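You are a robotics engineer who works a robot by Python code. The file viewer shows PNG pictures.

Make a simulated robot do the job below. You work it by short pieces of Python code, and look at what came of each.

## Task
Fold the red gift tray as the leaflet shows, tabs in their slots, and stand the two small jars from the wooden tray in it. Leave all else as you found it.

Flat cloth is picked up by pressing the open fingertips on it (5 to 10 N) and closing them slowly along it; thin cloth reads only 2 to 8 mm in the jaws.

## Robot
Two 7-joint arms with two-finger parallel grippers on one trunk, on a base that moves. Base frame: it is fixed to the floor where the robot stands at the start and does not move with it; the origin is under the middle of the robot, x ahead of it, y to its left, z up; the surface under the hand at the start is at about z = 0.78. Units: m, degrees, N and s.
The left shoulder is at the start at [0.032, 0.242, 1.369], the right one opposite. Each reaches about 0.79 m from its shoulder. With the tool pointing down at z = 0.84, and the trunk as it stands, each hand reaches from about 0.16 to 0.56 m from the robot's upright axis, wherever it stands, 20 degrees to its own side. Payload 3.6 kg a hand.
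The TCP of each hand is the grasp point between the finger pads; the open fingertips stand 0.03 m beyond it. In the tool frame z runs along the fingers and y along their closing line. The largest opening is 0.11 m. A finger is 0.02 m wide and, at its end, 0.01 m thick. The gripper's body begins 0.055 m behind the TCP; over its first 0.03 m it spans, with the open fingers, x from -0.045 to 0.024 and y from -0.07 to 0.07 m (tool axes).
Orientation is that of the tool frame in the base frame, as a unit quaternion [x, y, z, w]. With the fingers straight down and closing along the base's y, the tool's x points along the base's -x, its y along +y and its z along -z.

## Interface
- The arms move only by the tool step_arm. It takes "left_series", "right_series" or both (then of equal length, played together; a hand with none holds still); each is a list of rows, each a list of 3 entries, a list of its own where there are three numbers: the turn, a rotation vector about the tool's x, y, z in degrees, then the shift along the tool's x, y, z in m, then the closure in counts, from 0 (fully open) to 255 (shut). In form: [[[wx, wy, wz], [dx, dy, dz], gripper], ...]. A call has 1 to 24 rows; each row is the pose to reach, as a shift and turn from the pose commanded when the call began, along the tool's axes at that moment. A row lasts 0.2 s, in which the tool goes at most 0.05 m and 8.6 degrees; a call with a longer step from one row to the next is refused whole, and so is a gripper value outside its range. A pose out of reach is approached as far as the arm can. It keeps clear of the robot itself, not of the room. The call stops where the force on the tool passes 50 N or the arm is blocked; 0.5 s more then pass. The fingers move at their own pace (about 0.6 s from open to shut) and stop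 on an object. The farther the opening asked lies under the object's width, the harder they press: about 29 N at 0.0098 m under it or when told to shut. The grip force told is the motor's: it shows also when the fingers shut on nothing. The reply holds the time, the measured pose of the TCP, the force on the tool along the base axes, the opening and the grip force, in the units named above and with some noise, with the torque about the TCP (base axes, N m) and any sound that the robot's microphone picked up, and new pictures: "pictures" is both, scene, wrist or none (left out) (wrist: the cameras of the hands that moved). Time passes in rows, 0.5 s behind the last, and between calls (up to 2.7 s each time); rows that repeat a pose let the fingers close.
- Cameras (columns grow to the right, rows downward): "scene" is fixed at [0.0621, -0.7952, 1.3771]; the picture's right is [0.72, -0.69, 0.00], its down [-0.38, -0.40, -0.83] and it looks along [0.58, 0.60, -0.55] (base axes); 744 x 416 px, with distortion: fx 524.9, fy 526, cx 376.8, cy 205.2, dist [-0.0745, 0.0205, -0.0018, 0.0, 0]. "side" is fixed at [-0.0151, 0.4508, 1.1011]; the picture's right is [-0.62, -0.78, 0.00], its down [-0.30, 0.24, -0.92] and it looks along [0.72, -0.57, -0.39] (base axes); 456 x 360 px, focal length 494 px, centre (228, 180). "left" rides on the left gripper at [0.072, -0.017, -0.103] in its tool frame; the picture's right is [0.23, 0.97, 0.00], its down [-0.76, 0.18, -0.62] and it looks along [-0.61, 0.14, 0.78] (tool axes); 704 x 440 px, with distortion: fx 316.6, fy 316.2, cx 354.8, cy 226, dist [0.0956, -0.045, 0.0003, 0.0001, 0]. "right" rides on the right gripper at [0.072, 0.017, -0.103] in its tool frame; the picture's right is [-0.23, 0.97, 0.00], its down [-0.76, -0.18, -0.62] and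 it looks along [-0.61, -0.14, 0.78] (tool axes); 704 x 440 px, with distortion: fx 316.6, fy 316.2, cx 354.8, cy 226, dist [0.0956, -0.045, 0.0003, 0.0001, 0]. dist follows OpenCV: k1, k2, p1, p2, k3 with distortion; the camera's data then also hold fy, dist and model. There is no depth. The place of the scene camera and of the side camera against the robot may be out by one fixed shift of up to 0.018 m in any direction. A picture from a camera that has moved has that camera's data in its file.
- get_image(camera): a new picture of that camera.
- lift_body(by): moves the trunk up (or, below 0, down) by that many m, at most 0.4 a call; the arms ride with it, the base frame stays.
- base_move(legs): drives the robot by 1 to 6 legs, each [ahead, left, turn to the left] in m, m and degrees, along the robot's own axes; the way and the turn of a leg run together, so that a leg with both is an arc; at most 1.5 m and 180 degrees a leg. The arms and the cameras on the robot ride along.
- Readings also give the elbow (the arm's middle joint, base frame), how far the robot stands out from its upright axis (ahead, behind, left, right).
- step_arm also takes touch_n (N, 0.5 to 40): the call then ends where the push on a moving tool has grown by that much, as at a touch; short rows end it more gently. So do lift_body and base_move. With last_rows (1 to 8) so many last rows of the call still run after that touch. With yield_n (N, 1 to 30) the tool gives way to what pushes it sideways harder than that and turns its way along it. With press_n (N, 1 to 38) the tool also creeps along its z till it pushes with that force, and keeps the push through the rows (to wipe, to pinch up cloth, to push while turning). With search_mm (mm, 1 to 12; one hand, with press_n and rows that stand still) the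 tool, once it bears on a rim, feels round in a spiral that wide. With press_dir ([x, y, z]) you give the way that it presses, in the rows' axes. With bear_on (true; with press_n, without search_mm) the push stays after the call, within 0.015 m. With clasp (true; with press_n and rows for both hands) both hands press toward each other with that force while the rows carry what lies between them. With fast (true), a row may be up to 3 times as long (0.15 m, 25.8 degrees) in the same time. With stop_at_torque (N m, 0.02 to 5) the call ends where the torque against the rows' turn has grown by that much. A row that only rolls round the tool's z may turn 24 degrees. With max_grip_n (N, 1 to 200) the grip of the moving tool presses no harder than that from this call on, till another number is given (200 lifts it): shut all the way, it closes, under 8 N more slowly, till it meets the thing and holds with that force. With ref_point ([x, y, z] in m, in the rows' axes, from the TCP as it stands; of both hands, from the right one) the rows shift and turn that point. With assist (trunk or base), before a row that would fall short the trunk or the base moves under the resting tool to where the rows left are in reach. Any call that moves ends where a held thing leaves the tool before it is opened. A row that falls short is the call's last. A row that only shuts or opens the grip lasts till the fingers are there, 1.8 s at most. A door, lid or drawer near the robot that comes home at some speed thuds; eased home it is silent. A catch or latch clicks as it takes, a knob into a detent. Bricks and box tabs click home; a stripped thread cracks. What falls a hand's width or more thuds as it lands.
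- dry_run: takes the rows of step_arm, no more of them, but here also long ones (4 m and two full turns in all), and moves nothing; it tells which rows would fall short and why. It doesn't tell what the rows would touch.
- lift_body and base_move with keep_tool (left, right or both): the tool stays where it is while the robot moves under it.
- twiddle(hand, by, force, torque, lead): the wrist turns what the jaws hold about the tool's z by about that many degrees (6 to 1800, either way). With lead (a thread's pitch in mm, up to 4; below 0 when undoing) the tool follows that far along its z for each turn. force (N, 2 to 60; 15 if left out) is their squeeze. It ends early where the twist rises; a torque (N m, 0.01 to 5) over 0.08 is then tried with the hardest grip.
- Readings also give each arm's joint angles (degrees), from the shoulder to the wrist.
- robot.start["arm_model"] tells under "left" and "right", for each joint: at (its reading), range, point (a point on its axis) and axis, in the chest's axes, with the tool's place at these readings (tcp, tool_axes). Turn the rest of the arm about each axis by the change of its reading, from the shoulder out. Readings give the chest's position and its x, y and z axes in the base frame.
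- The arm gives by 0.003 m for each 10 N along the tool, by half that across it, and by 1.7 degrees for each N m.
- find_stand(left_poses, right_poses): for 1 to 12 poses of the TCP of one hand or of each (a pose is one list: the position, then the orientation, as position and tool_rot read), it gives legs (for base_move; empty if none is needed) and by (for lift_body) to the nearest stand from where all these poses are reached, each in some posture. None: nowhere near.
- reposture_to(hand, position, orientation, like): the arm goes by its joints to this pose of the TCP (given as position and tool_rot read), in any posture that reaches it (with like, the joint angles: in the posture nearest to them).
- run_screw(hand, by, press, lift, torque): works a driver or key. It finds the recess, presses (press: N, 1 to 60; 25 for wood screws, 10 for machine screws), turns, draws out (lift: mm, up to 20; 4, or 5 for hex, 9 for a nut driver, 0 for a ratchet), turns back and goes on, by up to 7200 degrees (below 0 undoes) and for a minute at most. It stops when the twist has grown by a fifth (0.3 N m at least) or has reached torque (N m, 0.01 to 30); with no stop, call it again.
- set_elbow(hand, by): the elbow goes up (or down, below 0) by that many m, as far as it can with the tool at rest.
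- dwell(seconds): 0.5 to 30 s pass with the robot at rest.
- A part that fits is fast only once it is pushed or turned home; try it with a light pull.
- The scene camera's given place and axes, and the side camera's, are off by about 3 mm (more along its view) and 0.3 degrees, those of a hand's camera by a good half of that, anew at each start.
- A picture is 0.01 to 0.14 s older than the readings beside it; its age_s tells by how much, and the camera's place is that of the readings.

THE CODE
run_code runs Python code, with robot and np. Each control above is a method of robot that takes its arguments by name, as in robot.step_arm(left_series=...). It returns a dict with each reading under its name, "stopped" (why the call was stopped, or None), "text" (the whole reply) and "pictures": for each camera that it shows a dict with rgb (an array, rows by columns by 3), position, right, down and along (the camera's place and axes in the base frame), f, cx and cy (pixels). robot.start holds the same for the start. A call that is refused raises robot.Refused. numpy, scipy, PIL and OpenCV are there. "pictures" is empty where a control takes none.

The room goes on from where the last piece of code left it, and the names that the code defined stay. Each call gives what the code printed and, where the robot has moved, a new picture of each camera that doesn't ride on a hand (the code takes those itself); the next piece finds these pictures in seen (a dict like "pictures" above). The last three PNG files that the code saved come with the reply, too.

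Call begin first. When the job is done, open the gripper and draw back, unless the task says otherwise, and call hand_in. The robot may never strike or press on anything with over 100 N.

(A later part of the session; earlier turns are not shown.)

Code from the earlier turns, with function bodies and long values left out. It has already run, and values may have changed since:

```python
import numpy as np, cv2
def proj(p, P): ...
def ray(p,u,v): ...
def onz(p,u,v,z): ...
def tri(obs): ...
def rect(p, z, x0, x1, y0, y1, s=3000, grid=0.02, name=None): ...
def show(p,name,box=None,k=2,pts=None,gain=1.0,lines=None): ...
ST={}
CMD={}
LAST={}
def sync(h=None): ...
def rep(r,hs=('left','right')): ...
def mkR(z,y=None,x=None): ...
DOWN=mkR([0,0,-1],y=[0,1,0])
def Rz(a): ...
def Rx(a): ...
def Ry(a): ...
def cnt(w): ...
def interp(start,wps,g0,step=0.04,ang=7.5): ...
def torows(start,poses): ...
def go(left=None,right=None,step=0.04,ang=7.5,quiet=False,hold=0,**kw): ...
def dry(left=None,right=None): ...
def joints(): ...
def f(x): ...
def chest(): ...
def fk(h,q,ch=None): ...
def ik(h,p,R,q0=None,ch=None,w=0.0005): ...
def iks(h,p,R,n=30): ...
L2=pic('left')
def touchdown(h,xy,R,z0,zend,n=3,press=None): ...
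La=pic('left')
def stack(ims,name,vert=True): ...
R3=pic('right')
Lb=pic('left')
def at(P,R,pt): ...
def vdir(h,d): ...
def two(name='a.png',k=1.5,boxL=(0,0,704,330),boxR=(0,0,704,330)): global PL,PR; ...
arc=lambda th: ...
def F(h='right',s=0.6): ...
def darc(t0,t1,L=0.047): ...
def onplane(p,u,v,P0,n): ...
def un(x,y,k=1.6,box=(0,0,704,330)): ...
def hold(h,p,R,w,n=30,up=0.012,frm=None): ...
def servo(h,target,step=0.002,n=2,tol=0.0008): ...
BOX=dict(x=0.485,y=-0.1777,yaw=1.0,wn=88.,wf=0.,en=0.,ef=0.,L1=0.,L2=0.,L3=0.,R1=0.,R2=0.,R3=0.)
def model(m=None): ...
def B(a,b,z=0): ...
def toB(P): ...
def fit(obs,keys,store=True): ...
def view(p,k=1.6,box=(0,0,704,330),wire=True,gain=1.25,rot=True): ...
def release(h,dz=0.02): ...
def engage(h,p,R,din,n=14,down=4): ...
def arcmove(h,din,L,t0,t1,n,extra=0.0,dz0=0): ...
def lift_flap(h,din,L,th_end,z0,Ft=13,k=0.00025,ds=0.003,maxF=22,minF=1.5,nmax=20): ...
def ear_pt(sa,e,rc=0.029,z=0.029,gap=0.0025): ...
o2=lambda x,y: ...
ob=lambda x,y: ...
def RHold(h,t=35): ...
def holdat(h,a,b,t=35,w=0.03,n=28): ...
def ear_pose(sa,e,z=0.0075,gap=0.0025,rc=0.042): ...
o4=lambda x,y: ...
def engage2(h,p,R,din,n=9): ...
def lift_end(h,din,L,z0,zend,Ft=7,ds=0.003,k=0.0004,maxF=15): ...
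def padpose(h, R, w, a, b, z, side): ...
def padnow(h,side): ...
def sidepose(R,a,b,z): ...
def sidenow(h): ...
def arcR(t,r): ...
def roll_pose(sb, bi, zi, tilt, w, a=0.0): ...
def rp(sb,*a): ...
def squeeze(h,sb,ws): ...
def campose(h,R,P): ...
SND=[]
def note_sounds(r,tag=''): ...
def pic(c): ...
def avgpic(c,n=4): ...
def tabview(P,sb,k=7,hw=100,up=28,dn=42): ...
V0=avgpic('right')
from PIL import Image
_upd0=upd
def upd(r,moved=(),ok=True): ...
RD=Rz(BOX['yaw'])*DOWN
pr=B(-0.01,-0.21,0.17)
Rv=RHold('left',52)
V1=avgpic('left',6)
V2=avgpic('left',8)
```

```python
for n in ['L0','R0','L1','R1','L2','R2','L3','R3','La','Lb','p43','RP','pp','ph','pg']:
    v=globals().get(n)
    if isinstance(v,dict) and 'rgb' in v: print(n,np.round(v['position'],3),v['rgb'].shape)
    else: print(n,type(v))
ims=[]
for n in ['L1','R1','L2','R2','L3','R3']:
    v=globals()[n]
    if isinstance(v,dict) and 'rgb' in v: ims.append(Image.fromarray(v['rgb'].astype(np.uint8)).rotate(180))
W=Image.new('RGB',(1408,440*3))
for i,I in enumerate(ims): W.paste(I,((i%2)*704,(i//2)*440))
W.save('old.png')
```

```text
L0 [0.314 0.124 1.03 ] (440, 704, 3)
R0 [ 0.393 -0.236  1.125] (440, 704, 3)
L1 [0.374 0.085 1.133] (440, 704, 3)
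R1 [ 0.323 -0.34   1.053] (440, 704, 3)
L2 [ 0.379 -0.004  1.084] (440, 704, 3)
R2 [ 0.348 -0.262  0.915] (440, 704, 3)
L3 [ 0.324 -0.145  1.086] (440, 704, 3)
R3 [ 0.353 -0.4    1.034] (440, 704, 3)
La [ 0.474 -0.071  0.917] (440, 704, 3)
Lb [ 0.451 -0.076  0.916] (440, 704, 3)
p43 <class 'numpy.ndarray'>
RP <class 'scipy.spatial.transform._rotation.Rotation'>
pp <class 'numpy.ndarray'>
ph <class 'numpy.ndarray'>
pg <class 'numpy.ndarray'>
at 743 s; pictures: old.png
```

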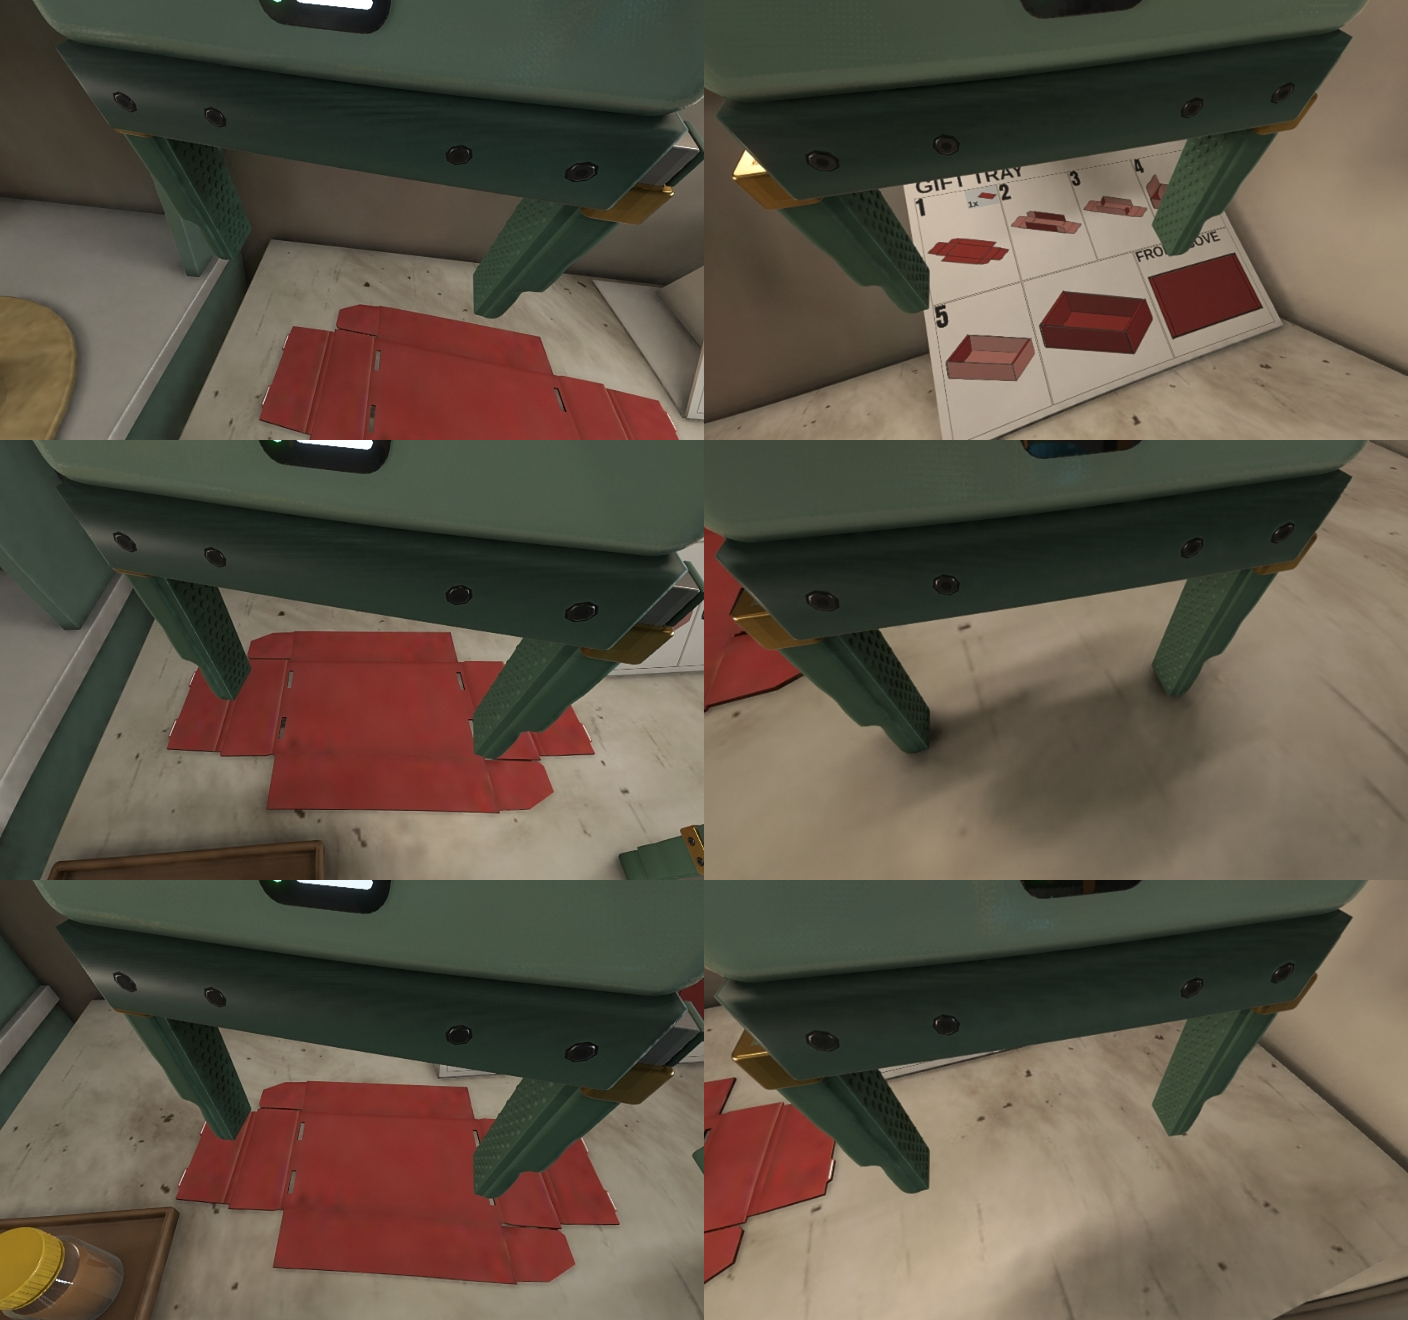

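```python
def crop(v,box,k=10):
    I=Image.fromarray(np.clip(v['rgb']*1.3,0,255).astype(np.uint8)).rotate(180).crop(box)
    return I.resize((I.width*k,I.height*k),Image.BICUBIC)
a=crop(R3,(95,255,155,325)); b=crop(L2,(155,255,215,325))
W=Image.new('RGB',(1200,700)); W.paste(a,(0,0)); W.paste(b,(600,0)); W.save('old.png')
stack([Image.fromarray(v['rgb'].astype(np.uint8)).rotate(180) for v in (La,Lb)],'old2.png',vert=False)
```

```text
at 743 s; pictures: old.png, old2.png
```

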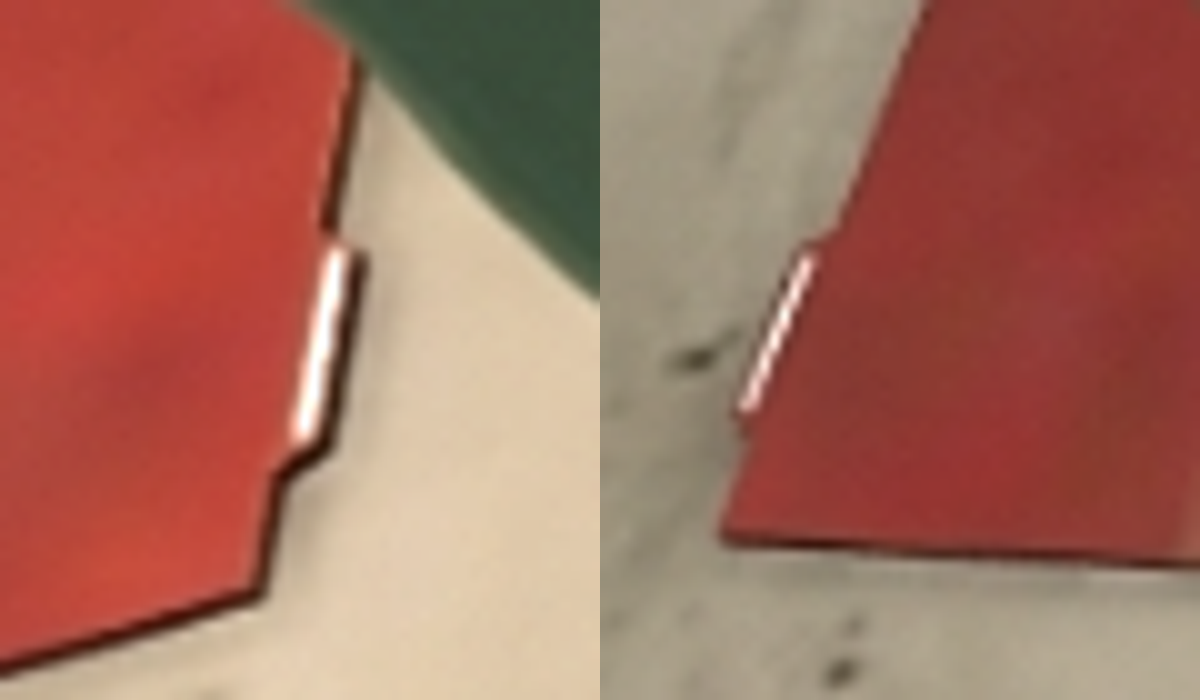

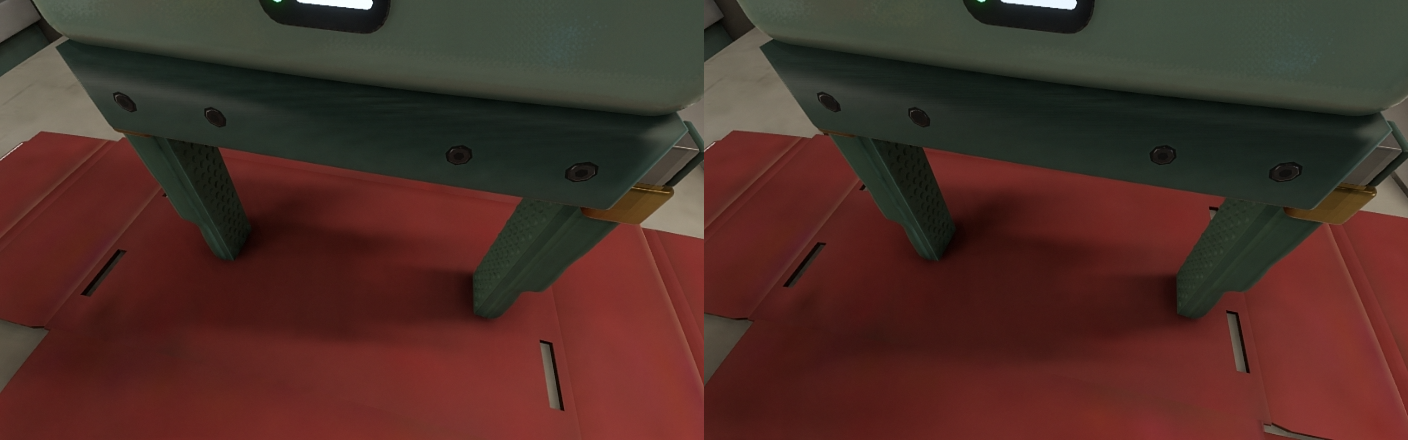

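```python
go(left=[(B(0.017,0.0,0.13),RHold('left',35),255),(B(0.017,0.035,0.075),RHold('left',25))])
holdat('left',0.017,0.02,t=25,w=0.0,n=22)
V3=avgpic('left',4)
go(right=[(B(0,-0.0993,0.13),RD,cnt(0.025)),(B(0,-0.0993,0.09),RD)],hold=2)
V4=avgpic('left',4)
view(V4,k=2).save('l.png')
view(pic('right'),k=2).save('r.png')
```

```text
t=743.9 stop=None
 left: p=[0.4721, -0.1661, 0.8534] F=[0.1, 0.3, -0.4] T=[0.01, 0.06, 0.0] w=0.0002 g=19.9 err=[0.1, 0.7, -1.6] 0.4deg
  | left joints allow a turn about the tool's z of: [170.0, -170.0]
  !! 747.0 stopped in row 8 (left hand): the force on the tool changed by as much as was asked; the commanded pose now lies on the row's line, as far along as the tool got
t=747.0 stop=stopped in row 8 (left hand): the force on the tool changed by as much as was asked; the commanded pose now lies on the row's line, as far along as the tool got
 left: p=[0.4724, -0.1776, 0.8141] F=[-0.3, -0.4, 1.2] T=[0.0, -0.01, 0.0] w=0.0002 g=19.7 err=[-1.1, 0.5, 8.7] 0.4deg
  | left joints allow a turn about the tool's z of: [170.0, -180.0]
  | stopped in row 8 (left hand): the force on the tool changed by as much as was asked; the commanded pose now lies on the row's line, as far along as the tool got
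  !! 748.5 left_still pressing with: 22
t=748.5 stop=None
 left: p=[0.4724, -0.1775, 0.8136] F=[-3.6, 4.1, 22.0] T=[0.06, 0.12, 0.0] w=0.0002 g=19.9 err=[0.0, 0.1, -0.5] 0.3deg
  | left joints allow a turn about the tool's z of: [170.0, -180.0]
  !! 750.6 left_still pressing with: 22
t=750.6 stop=None
 right: p=[0.467, -0.3051, 0.8655] F=[-0.2, 0.4, 0.0] T=[0.01, -0.01, 0.0] w=0.0255 g=0.0 err=[-5.7, -3.0, -4.5] 0.3deg
  | right joints allow a turn about the tool's z of: [80.0, -260.0]
at 751 s; pictures: scene, side, l.png, r.png
```

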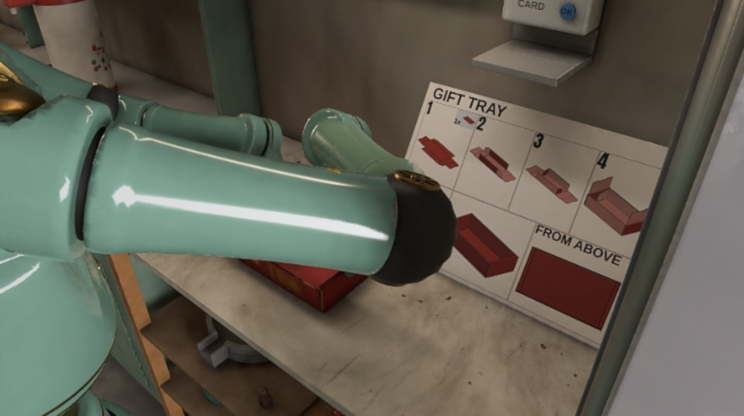

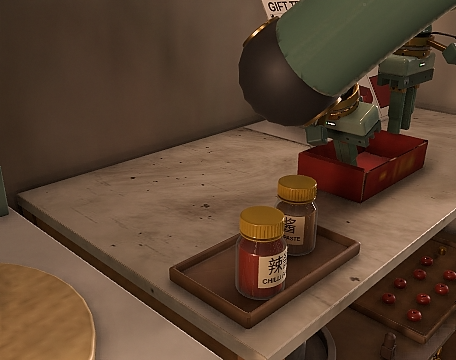

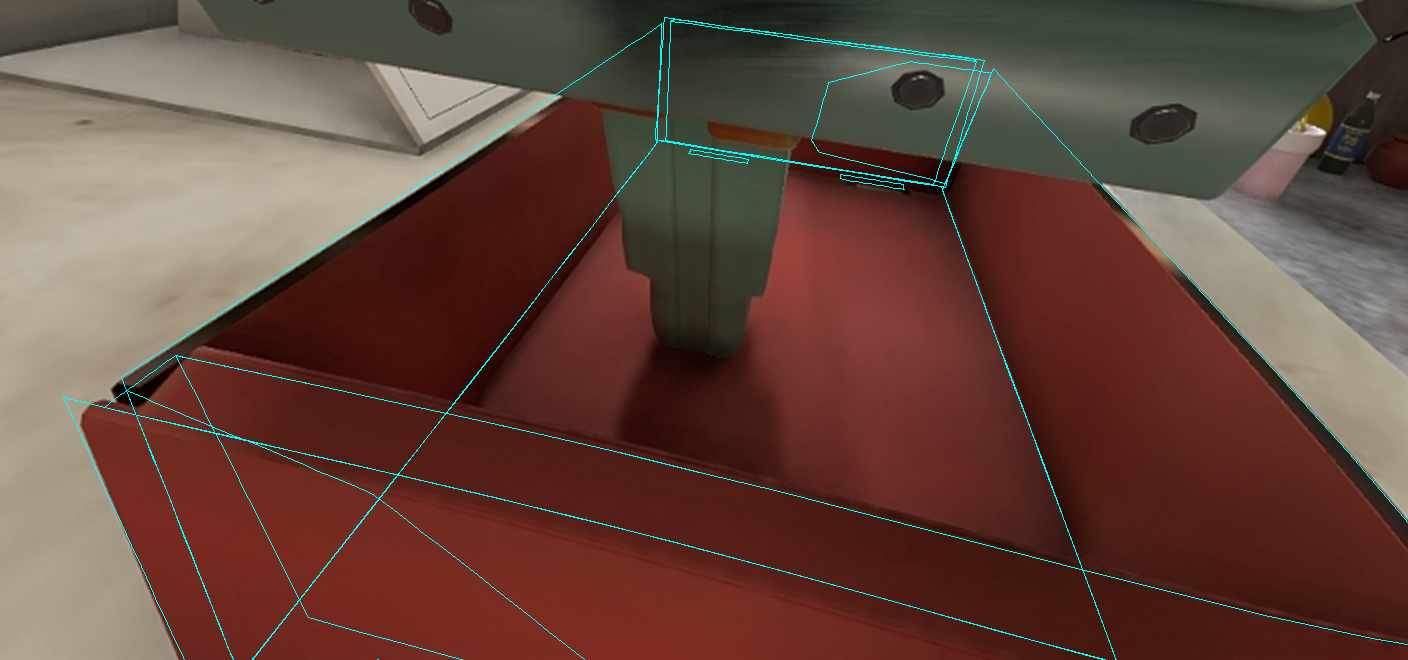

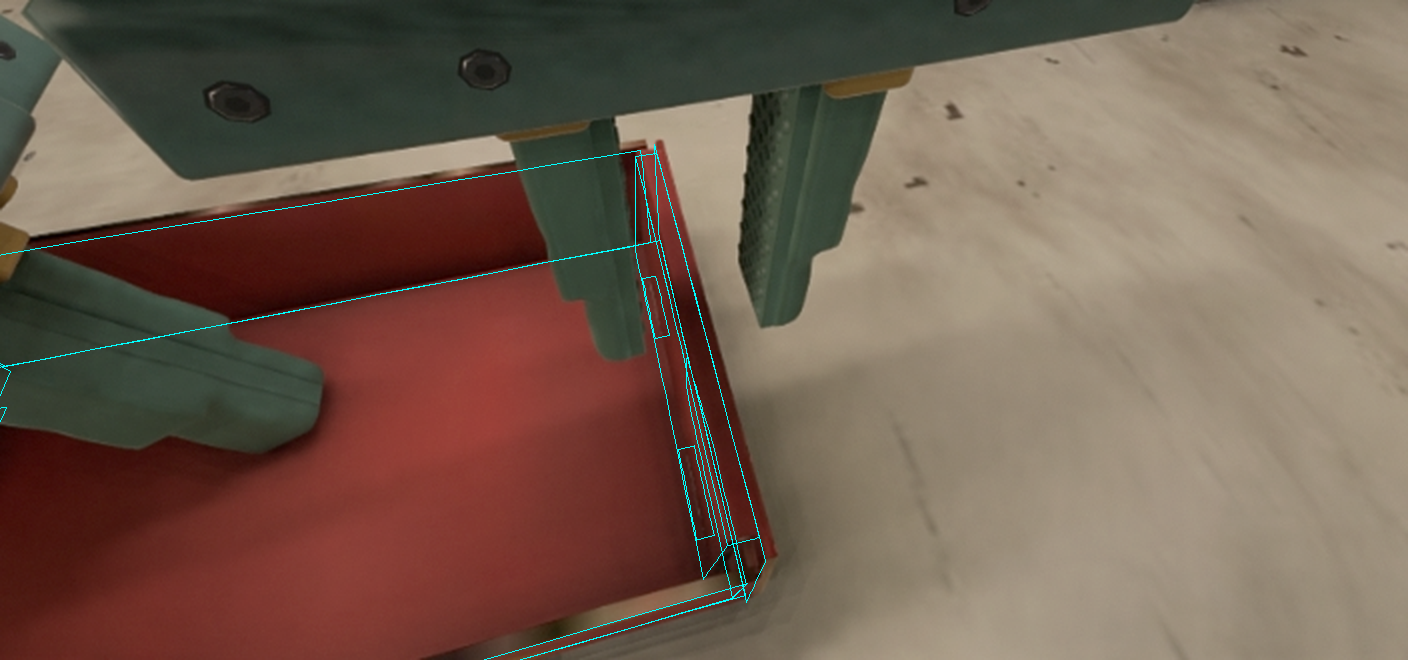

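```python
sync('right')
servo('right',B(0,-0.100,0.086))
go(right=[(B(0,-0.100,0.052),RD)],step=0.008,touch_n=4,hold=2)
servo('right',B(0,-0.100,0.052))
print(toB(ST['right'][0]))
T0=avgpic('left',6)
squeeze('right',-1,[0.018,0.014,0.0105,0.0075])
T1=avgpic('left',6)
def near(P,sb=-1,k=10):
    uv=proj(P,B(-0.03,sb*0.095,0.003))[0].astype(int)
    return view(P,k=k,box=(uv[0]-45,uv[1]-12,uv[0]+45,uv[1]+22),wire=False,gain=3)
stack([near(T0),near(T1)],'t.png')
view(pic('right'),k=2,wire=False).save('r.png')
```

```text
!! 752.1 left_still pressing with: 22
  !! 753.0 left_still pressing with: 22
  !! 754.9 left_still pressing with: 22
t=754.9 stop=None
 right: p=[0.4764, -0.2999, 0.8363] F=[-0.4, 0.0, 0.2] T=[-0.02, 0.01, -0.01] w=0.0255 g=0.0 err=[3.6, 2.9, 4.3] 0.3deg
  | right joints allow a turn about the tool's z of: [90.0, -250.0]
  !! 756.1 left_still pressing with: 22
[ 0.00012755 -0.10068224  0.0522    ]
  !! 757.0 left_still pressing with: 22
t=757.0 stop=None
 right: p=[0.472, -0.3037, 0.8324] F=[-0.1, -0.9, 0.0] T=[0.0, -0.01, -0.03] w=0.0185 g=0.1 err=[2.7, 3.3, 4.0] 0.5deg
  | right joints allow a turn about the tool's z of: [90.0, -250.0]
   pads [-0.0009 -0.0917  0.0223] [-0.0009 -0.1102  0.0225]
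  !! 757.9 left_still pressing with: 22
t=757.9 stop=None
 right: p=[0.4736, -0.3055, 0.8328] F=[0.6, 0.7, -0.7] T=[0.05, 0.01, 0.0] w=0.0136 g=0.7 err=[4.0, 3.2, 3.6] 0.3deg
  | right joints allow a turn about the tool's z of: [90.0, -250.0]
   pads [ 0.0005 -0.0961  0.0228] [ 0.0005 -0.1097  0.0228]
  !! 758.9 left_still pressing with: 22
t=758.9 stop=None
 right: p=[0.4735, -0.305, 0.8329] F=[-0.2, 3.5, -0.8] T=[0.05, 0.0, -0.07] w=0.0112 g=1.6 err=[3.9, 4.3, 3.2] 0.5deg
  | right joints allow a turn about the tool's z of: [90.0, -250.0]
   pads [ 0.0003 -0.0965  0.0229] [ 0.0002 -0.1077  0.0229]
  !! 759.9 left_still pressing with: 22
t=759.9 stop=None
 right: p=[0.4731, -0.3046, 0.8336] F=[-0.4, 4.7, 0.4] T=[0.07, 0.03, -0.03] w=0.0092 g=5.9 err=[3.5, 4.1, 3.4] 0.2deg
  | right joints allow a turn about the tool's z of: [90.0, -250.0]
   pads [ 0.0001 -0.0972  0.0236] [ 1.000e-04 -1.064e-01  2.360e-02]
at 760 s; pictures: scene, side, t.png, r.png
```

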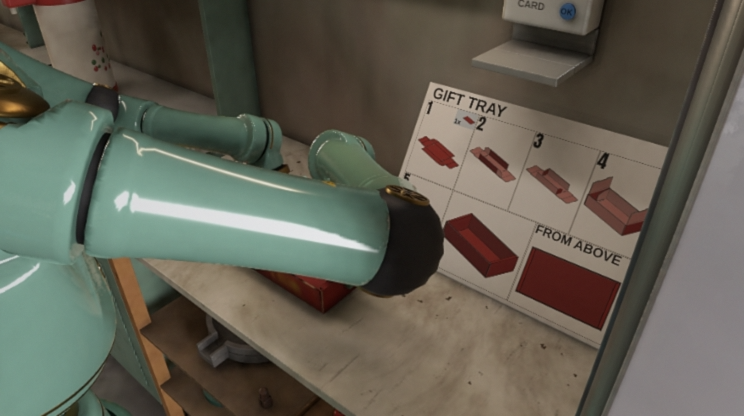

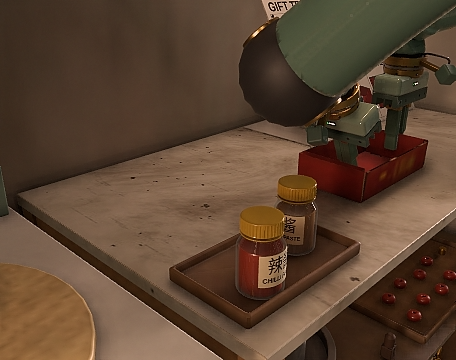

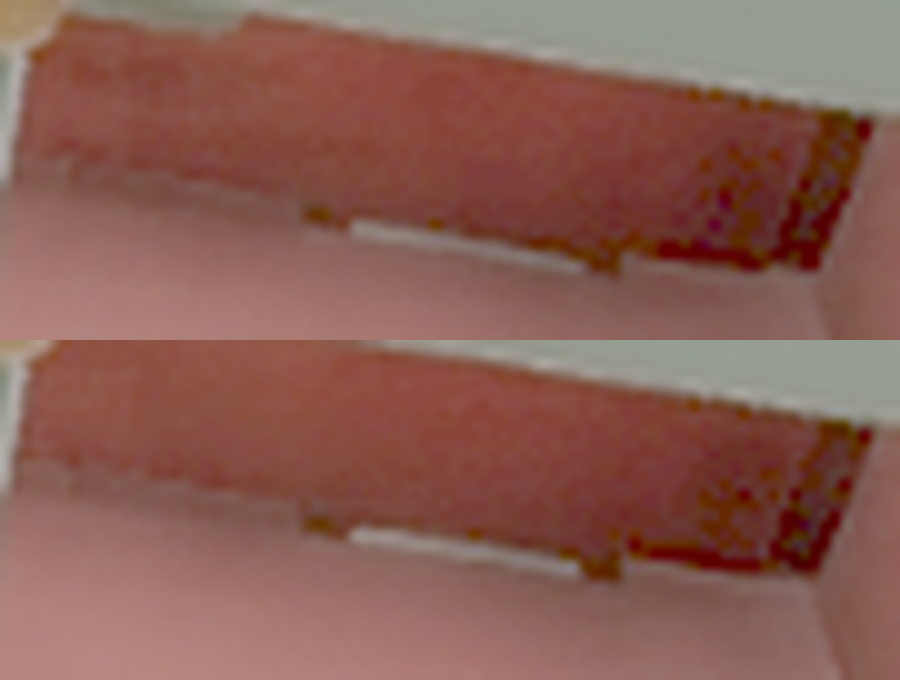

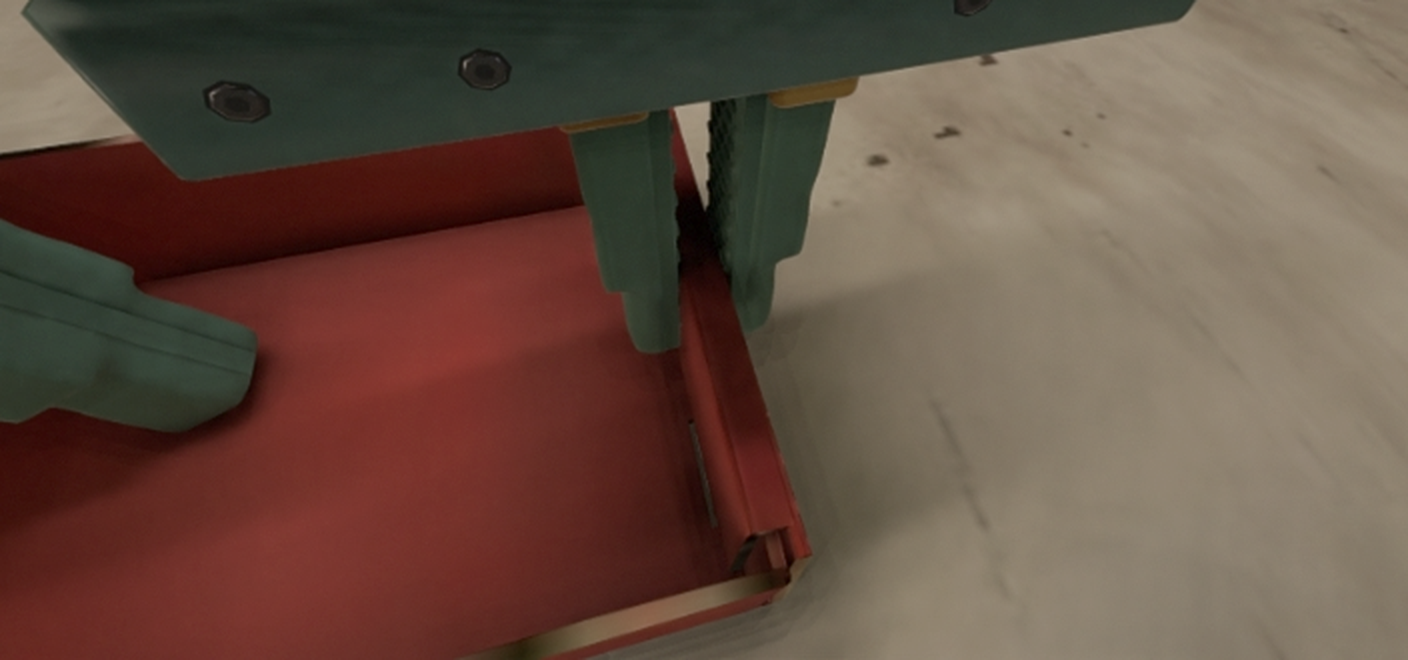

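```python
def upd(r,moved=(),ok=True):
    _upd0(r)
    for ln in r['text'].split('\n'):
        key=ln.split(':')[0]
        std=('position','tool_rot','force','mean force','wrist_torque','grip_width','grasp_force','joint angles','elbow','still pressing with')
        if key in [h+'_'+s for h in ('left','right') for s in std] or key in('time_s','trunk travel left (down, up)','robot x, y, heading','stands out','chest position','chest axes') or 'joints allow' in key or not ln.strip() or ln.startswith('stopped in row'): continue
        SND.append((r.get('time_s'),ln)); print('  !!',r.get('time_s'),ln)
SND.clear()
eb=Rz(BOX['yaw']).apply([0,1,0])
go(right=[(CMD['right'][0]+eb*0.0004,None)],hold=2)
ims=[near(T1)]
for i in range(3):
    go(right=[(CMD['right'][0]+[0,0,0.0012],None)],step=0.0006,hold=3)
    print(toB(ST['right'][0]),LAST.get('right_mean force'),LAST['left_force'])
    T2=avgpic('left',6); ims.append(near(T2))
    if LAST['right_force'][2]<-6: break
stack(ims,'t.png')
view(pic('right'),k=2,wire=False).save('r.png')
```

```text
t=760.6 stop=None
 right: p=[0.4731, -0.3046, 0.8336] F=[-1.2, 3.8, -0.2] T=[0.07, 0.06, 0.0] w=0.0092 g=6.1 err=[3.6, 3.7, 3.4] 0.2deg
  | right joints allow a turn about the tool's z of: [90.0, -250.0]
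t=761.7 stop=None
 right: p=[0.4732, -0.3046, 0.8336] F=[-0.9, 4.2, -2.2] T=[0.11, -0.07, -0.03] w=0.0092 g=6.0 err=[3.7, 3.7, 2.2] 0.2deg
  | right joints allow a turn about the tool's z of: [90.0, -250.0]
[ 0.0001819  -0.10179895  0.0536    ] [-0.29, 4.11, -1.96] [-1.7, 0.1, 22.5]
t=762.8 stop=None
 right: p=[0.4733, -0.3047, 0.8337] F=[-0.3, 5.3, -4.8] T=[0.09, -0.03, -0.03] w=0.0092 g=5.9 err=[3.8, 3.6, 1.1] 0.2deg
  | right joints allow a turn about the tool's z of: [90.0, -250.0]
[ 0.00026795 -0.10191118  0.0537    ] [0.26, 4.6, -4.42] [-1.9, 1.1, 23.2]
t=763.9 stop=None
 right: p=[0.4736, -0.3052, 0.8342] F=[1.5, 4.1, -4.4] T=[0.02, -0.02, -0.06] w=0.0094 g=5.6 err=[4.1, 3.1, 0.4] 0.3deg
  | right joints allow a turn about the tool's z of: [90.0, -250.0]
[ 0.00049995 -0.10244613  0.0542    ] [1.53, 3.34, -4.43] [-2.2, 1.3, 22.3]
at 764 s; pictures: scene, side, t.png, r.png
```

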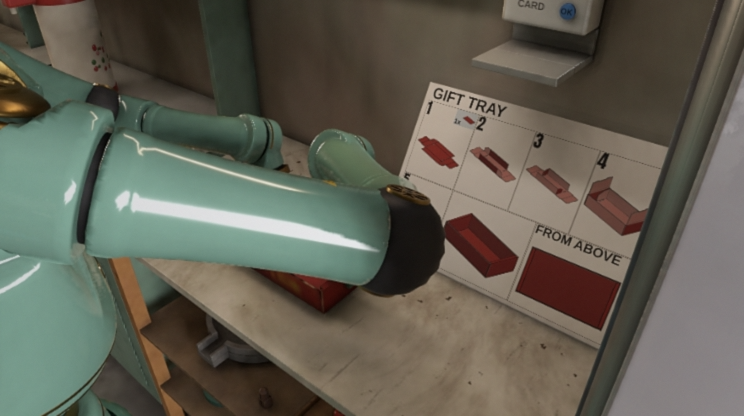

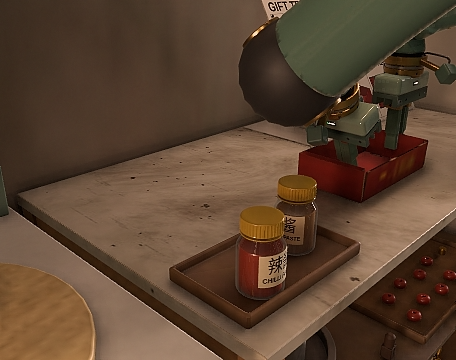

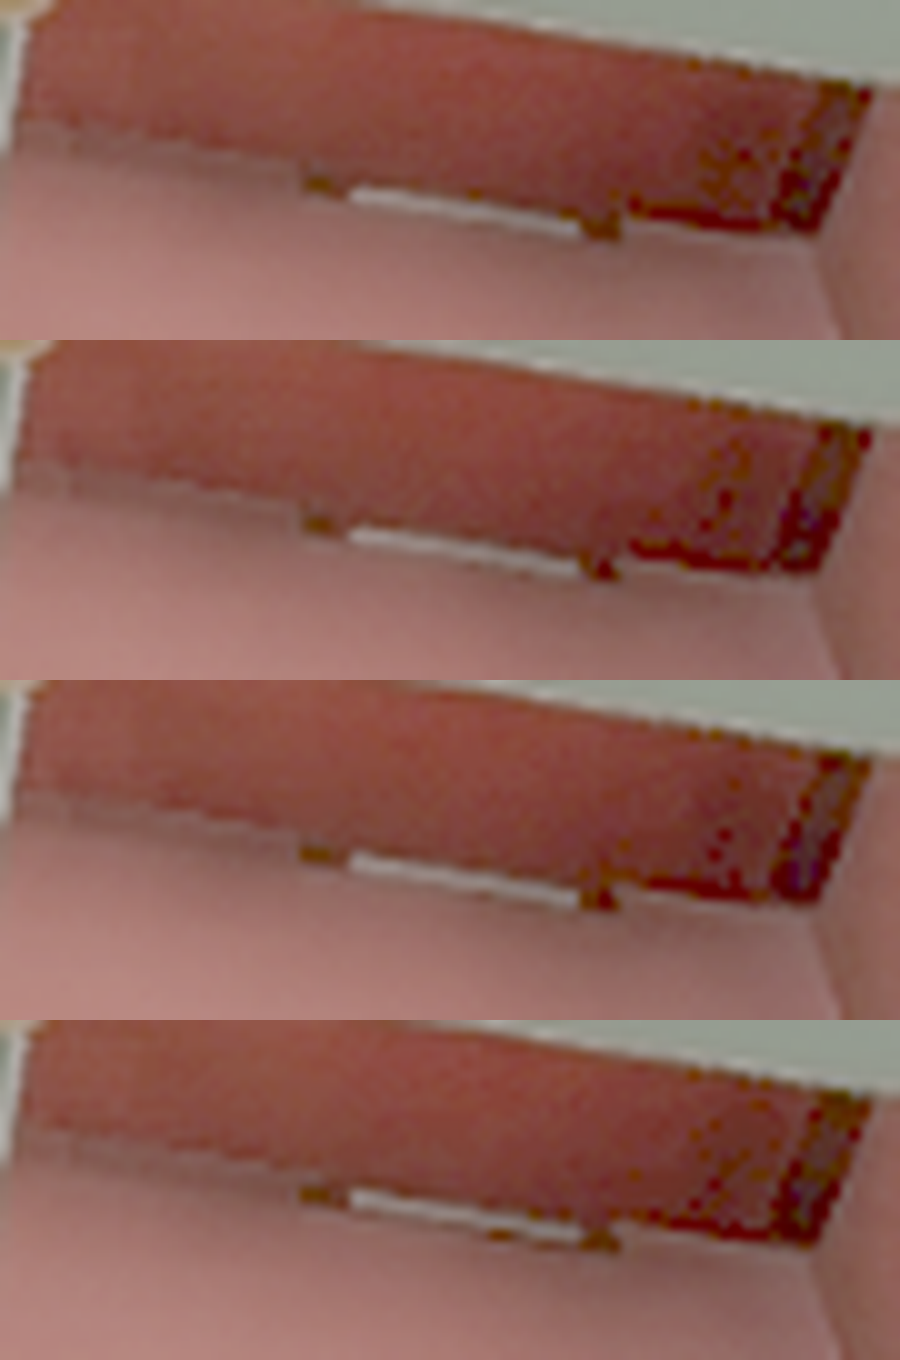

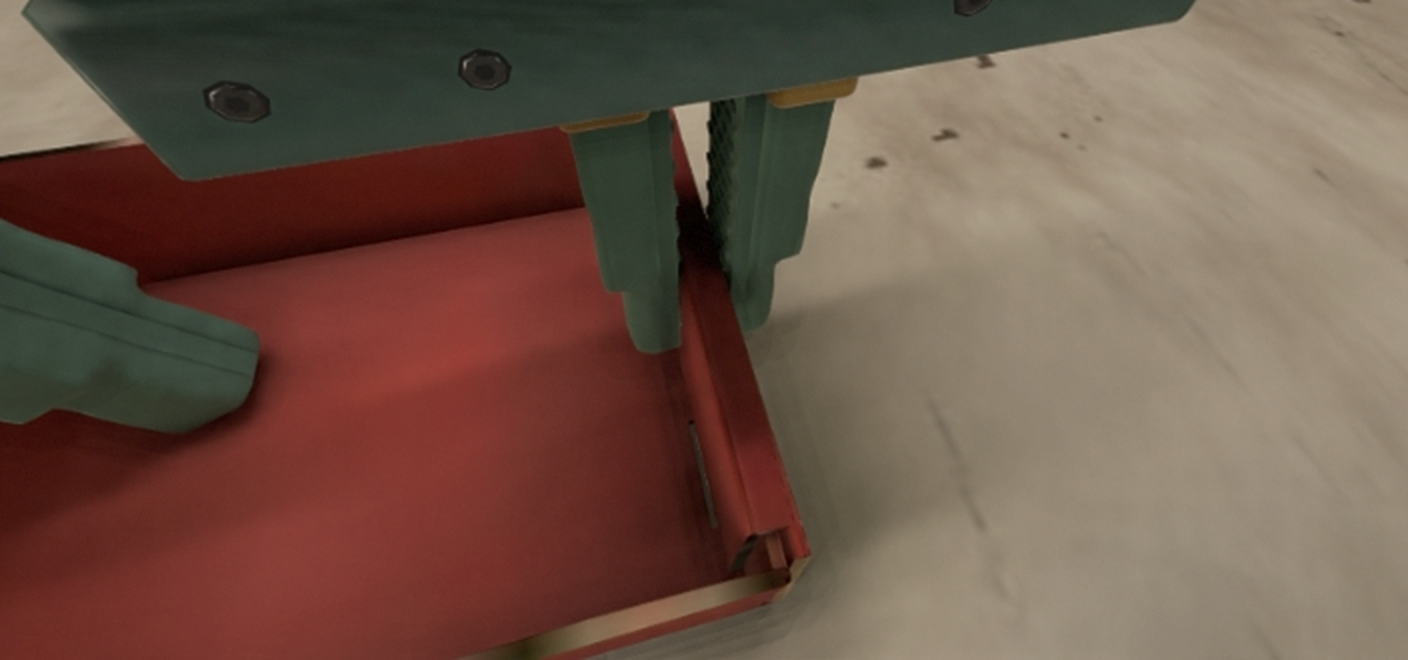

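```python
ims=[near(T1),near(T2)]
for i in range(2):
    go(right=[(CMD['right'][0]+[0,0,0.0012]+eb*0.0002,None)],step=0.0006,hold=3)
    print(toB(ST['right'][0]),LAST.get('right_mean force'),LAST['left_force'])
    T3=avgpic('left',6); ims.append(near(T3))
    if LAST['right_force'][2]<-7: break
stack(ims,'t.png')
view(pic('right'),k=2,wire=False).save('r.png')
```

```text
t=765.2 stop=None
 right: p=[0.4721, -0.3048, 0.8362] F=[0.4, 2.0, -8.8] T=[0.04, 0.05, 0.02] w=0.0094 g=5.5 err=[2.6, 3.3, 1.2] 0.3deg
  | right joints allow a turn about the tool's z of: [90.0, -250.0]
[-0.00093481 -0.10185331  0.0562    ] [0.55, 2.11, -6.97] [-1.7, 1.5, 22.4]
at 765 s; pictures: scene, side, t.png, r.png
```

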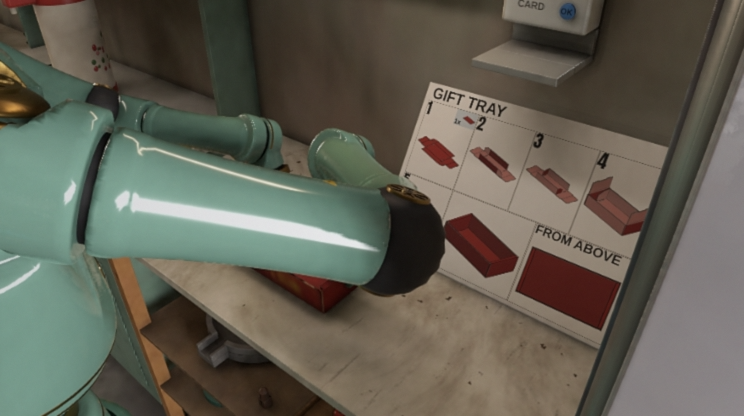

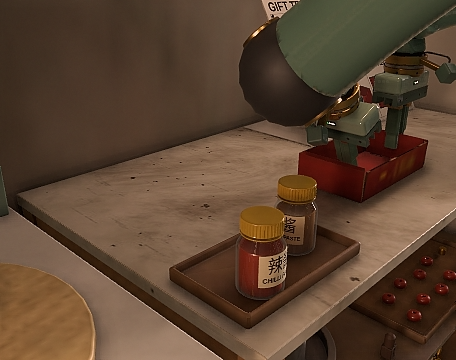

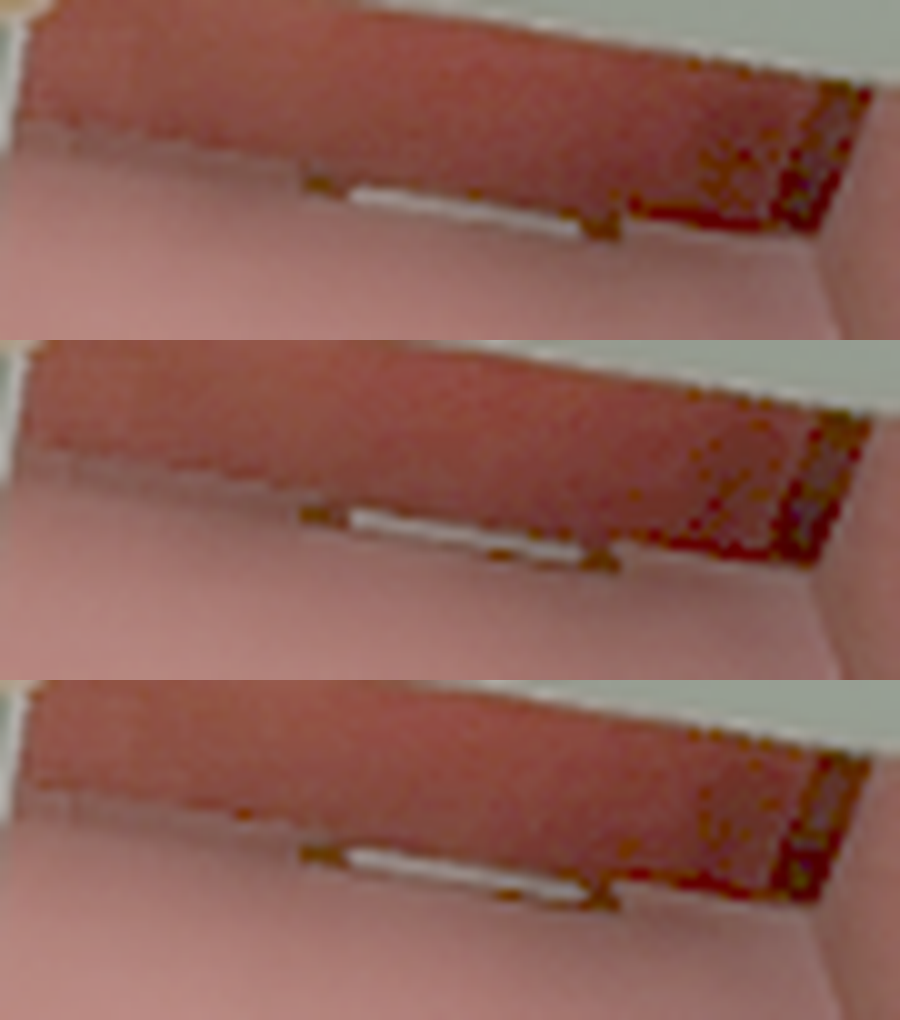

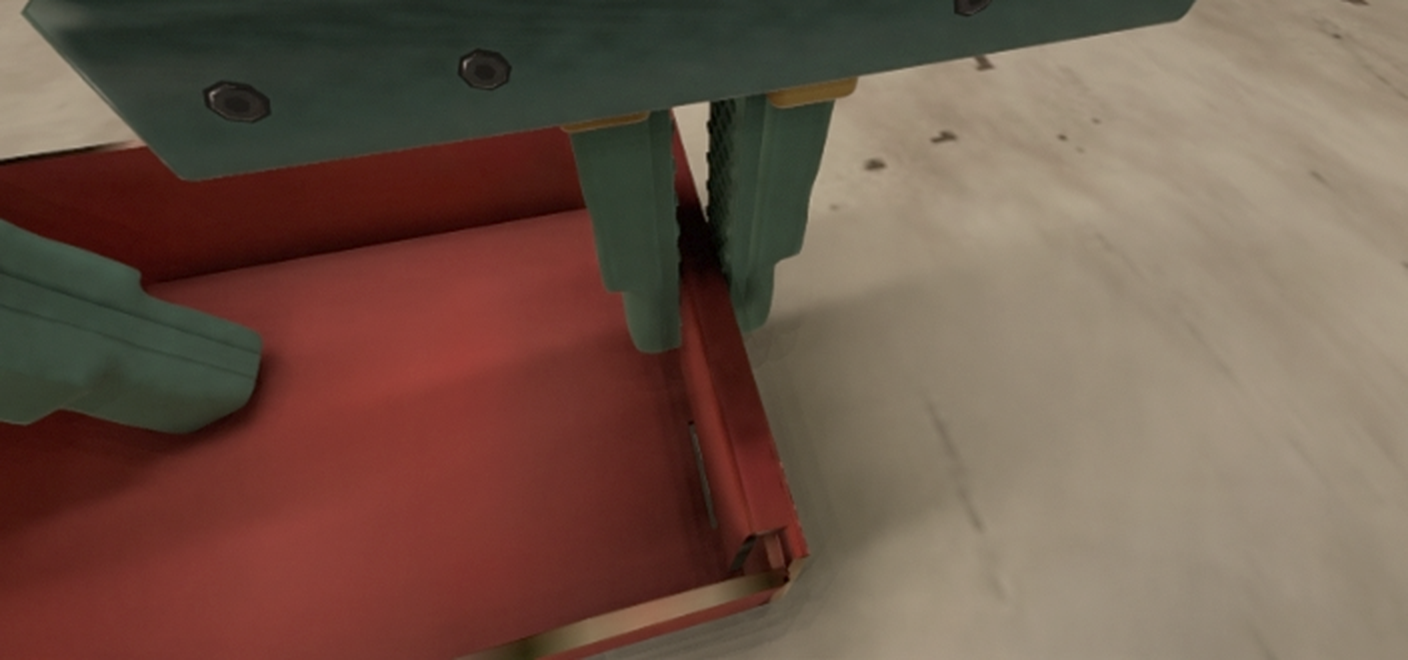

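```python
go(right=[(CMD['right'][0]+[0,0,-0.005],None)],step=0.001,hold=3)
print(toB(ST['right'][0]),LAST.get('right_mean force'))
go(right=[(CMD['right'][0],None,cnt(0.018)),(CMD['right'][0]-eb*0.003,None,cnt(0.018))],step=0.001,hold=4)
print(padnow('right',1),padnow('right',-1),LAST.get('right_mean force'))
for i in range(6):
    f=np.array(LAST.get('right_mean force',LAST['right_force']))@eb
    if f>3.2: break
    go(right=[(CMD['right'][0]-eb*0.0006,None)],hold=3,quiet=True)
    print(np.round(padnow('right',1),4),LAST.get('right_mean force'))
T4=avgpic('left',6); stack([near(T1),near(T4)],'t.png')
view(pic('right'),k=2,wire=False).save('r.png')
```

```text
t=766.9 stop=None
 right: p=[0.4725, -0.3047, 0.8364] F=[1.1, -0.7, 3.8] T=[-0.01, 0.03, 0.05] w=0.0093 g=5.6 err=[3.0, 3.4, 6.4] 0.3deg
  | right joints allow a turn about the tool's z of: [90.0, -250.0]
[-0.00052517 -0.1018065   0.0564    ] [0.31, -0.93, 3.88]
t=768.9 stop=None
 right: p=[0.475, -0.3095, 0.8346] F=[0.0, 0.0, -0.3] T=[-0.03, 0.01, -0.02] w=0.018 g=0.1 err=[5.1, 1.6, 4.6] 0.1deg
  | right joints allow a turn about the tool's z of: [90.0, -250.0]
[ 0.00133161 -0.09795223  0.0245821 ] [ 0.00131105 -0.11595218  0.02461802] [0.05, 0.19, 0.37]
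[ 0.0013 -0.0979  0.0246] [0.0, -0.06, 0.05]
[-0.0001 -0.0973  0.0227] [0.05, 0.39, 0.38]
[-0.0001 -0.0978  0.0228] [-0.48, 0.4, -0.54]
[ 0.0003 -0.0973  0.0247] [0.3, 2.56, -1.32]
[ 0.0003 -0.0973  0.0247] [0.18, 2.54, -1.33]
[ 0.0002 -0.0973  0.0247] [0.29, 4.46, -1.47]
at 774 s; pictures: scene, side, t.png, r.png
```

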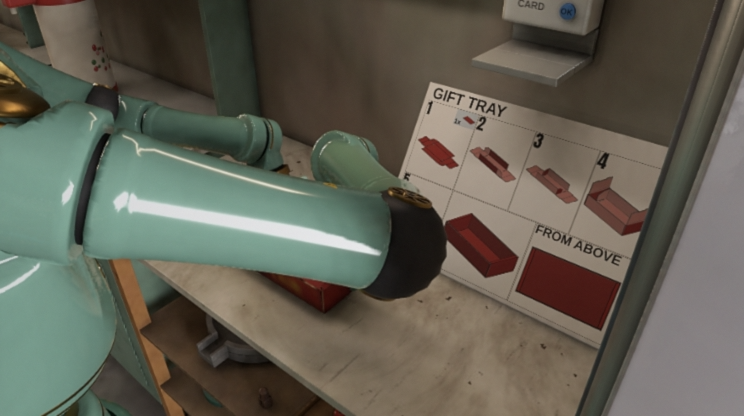

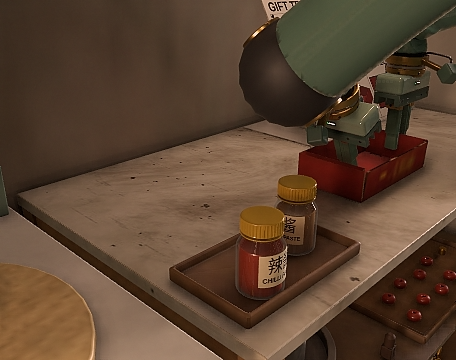

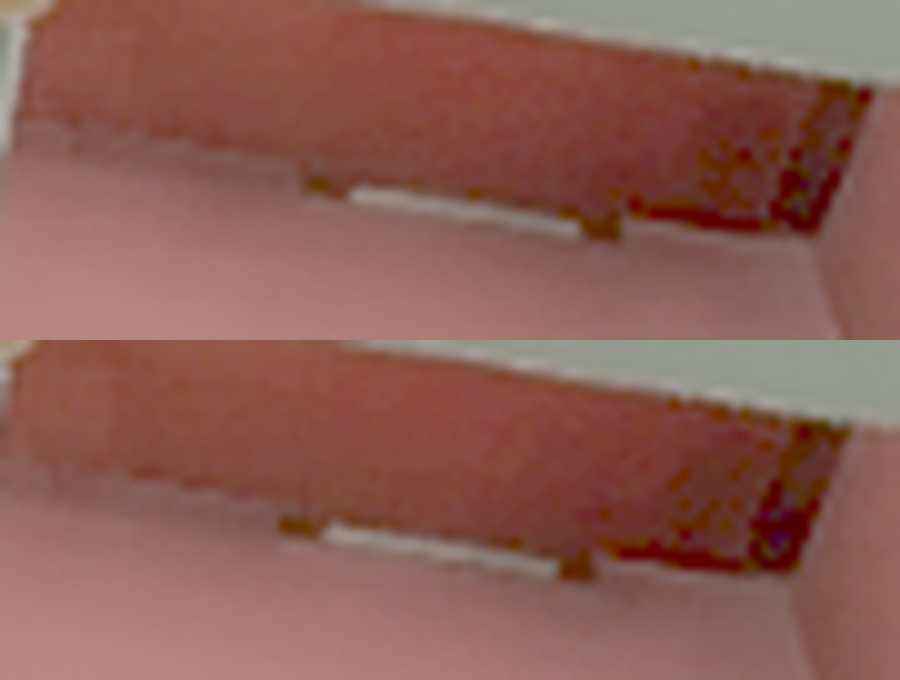

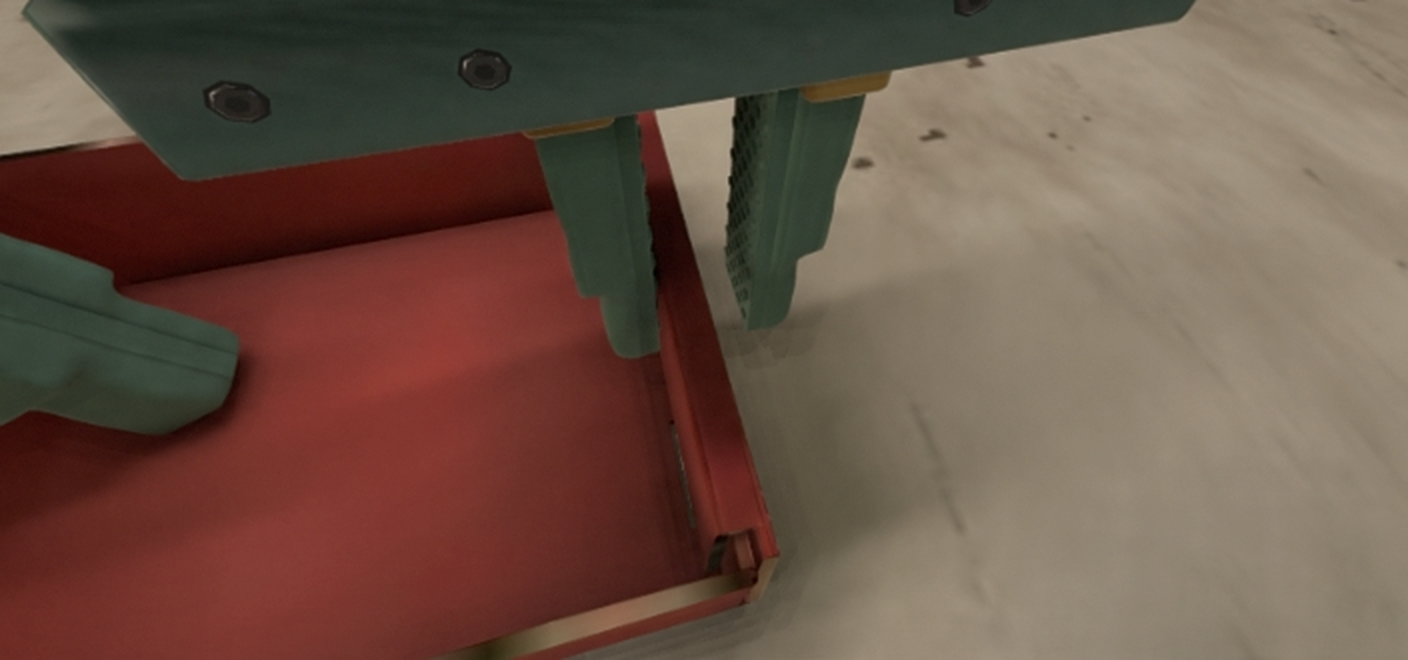

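```python
ims=[near(T4)]
for i in range(3):
    go(right=[(CMD['right'][0]+[0,0,0.0013],None)],step=0.0007,hold=3,quiet=True)
    print(np.round(padnow('right',1),4),LAST.get('right_mean force'),LAST['left_force'])
    T5=avgpic('left',6); ims.append(near(T5))
stack(ims,'t.png')
view(pic('right'),k=2,wire=False).save('r.png')
```

```text
[ 0.0003 -0.0973  0.025 ] [-1.15, 3.88, -2.96] [-1.3, 0.5, 22.2]
[ 0.0001 -0.0978  0.0257] [-1.13, 3.67, -2.11] [-1.6, 0.4, 22.1]
[ 0.    -0.098  0.026] [0.43, 5.16, -3.01] [-1.1, -0.3, 22.4]
at 778 s; pictures: scene, side, t.png, r.png
```

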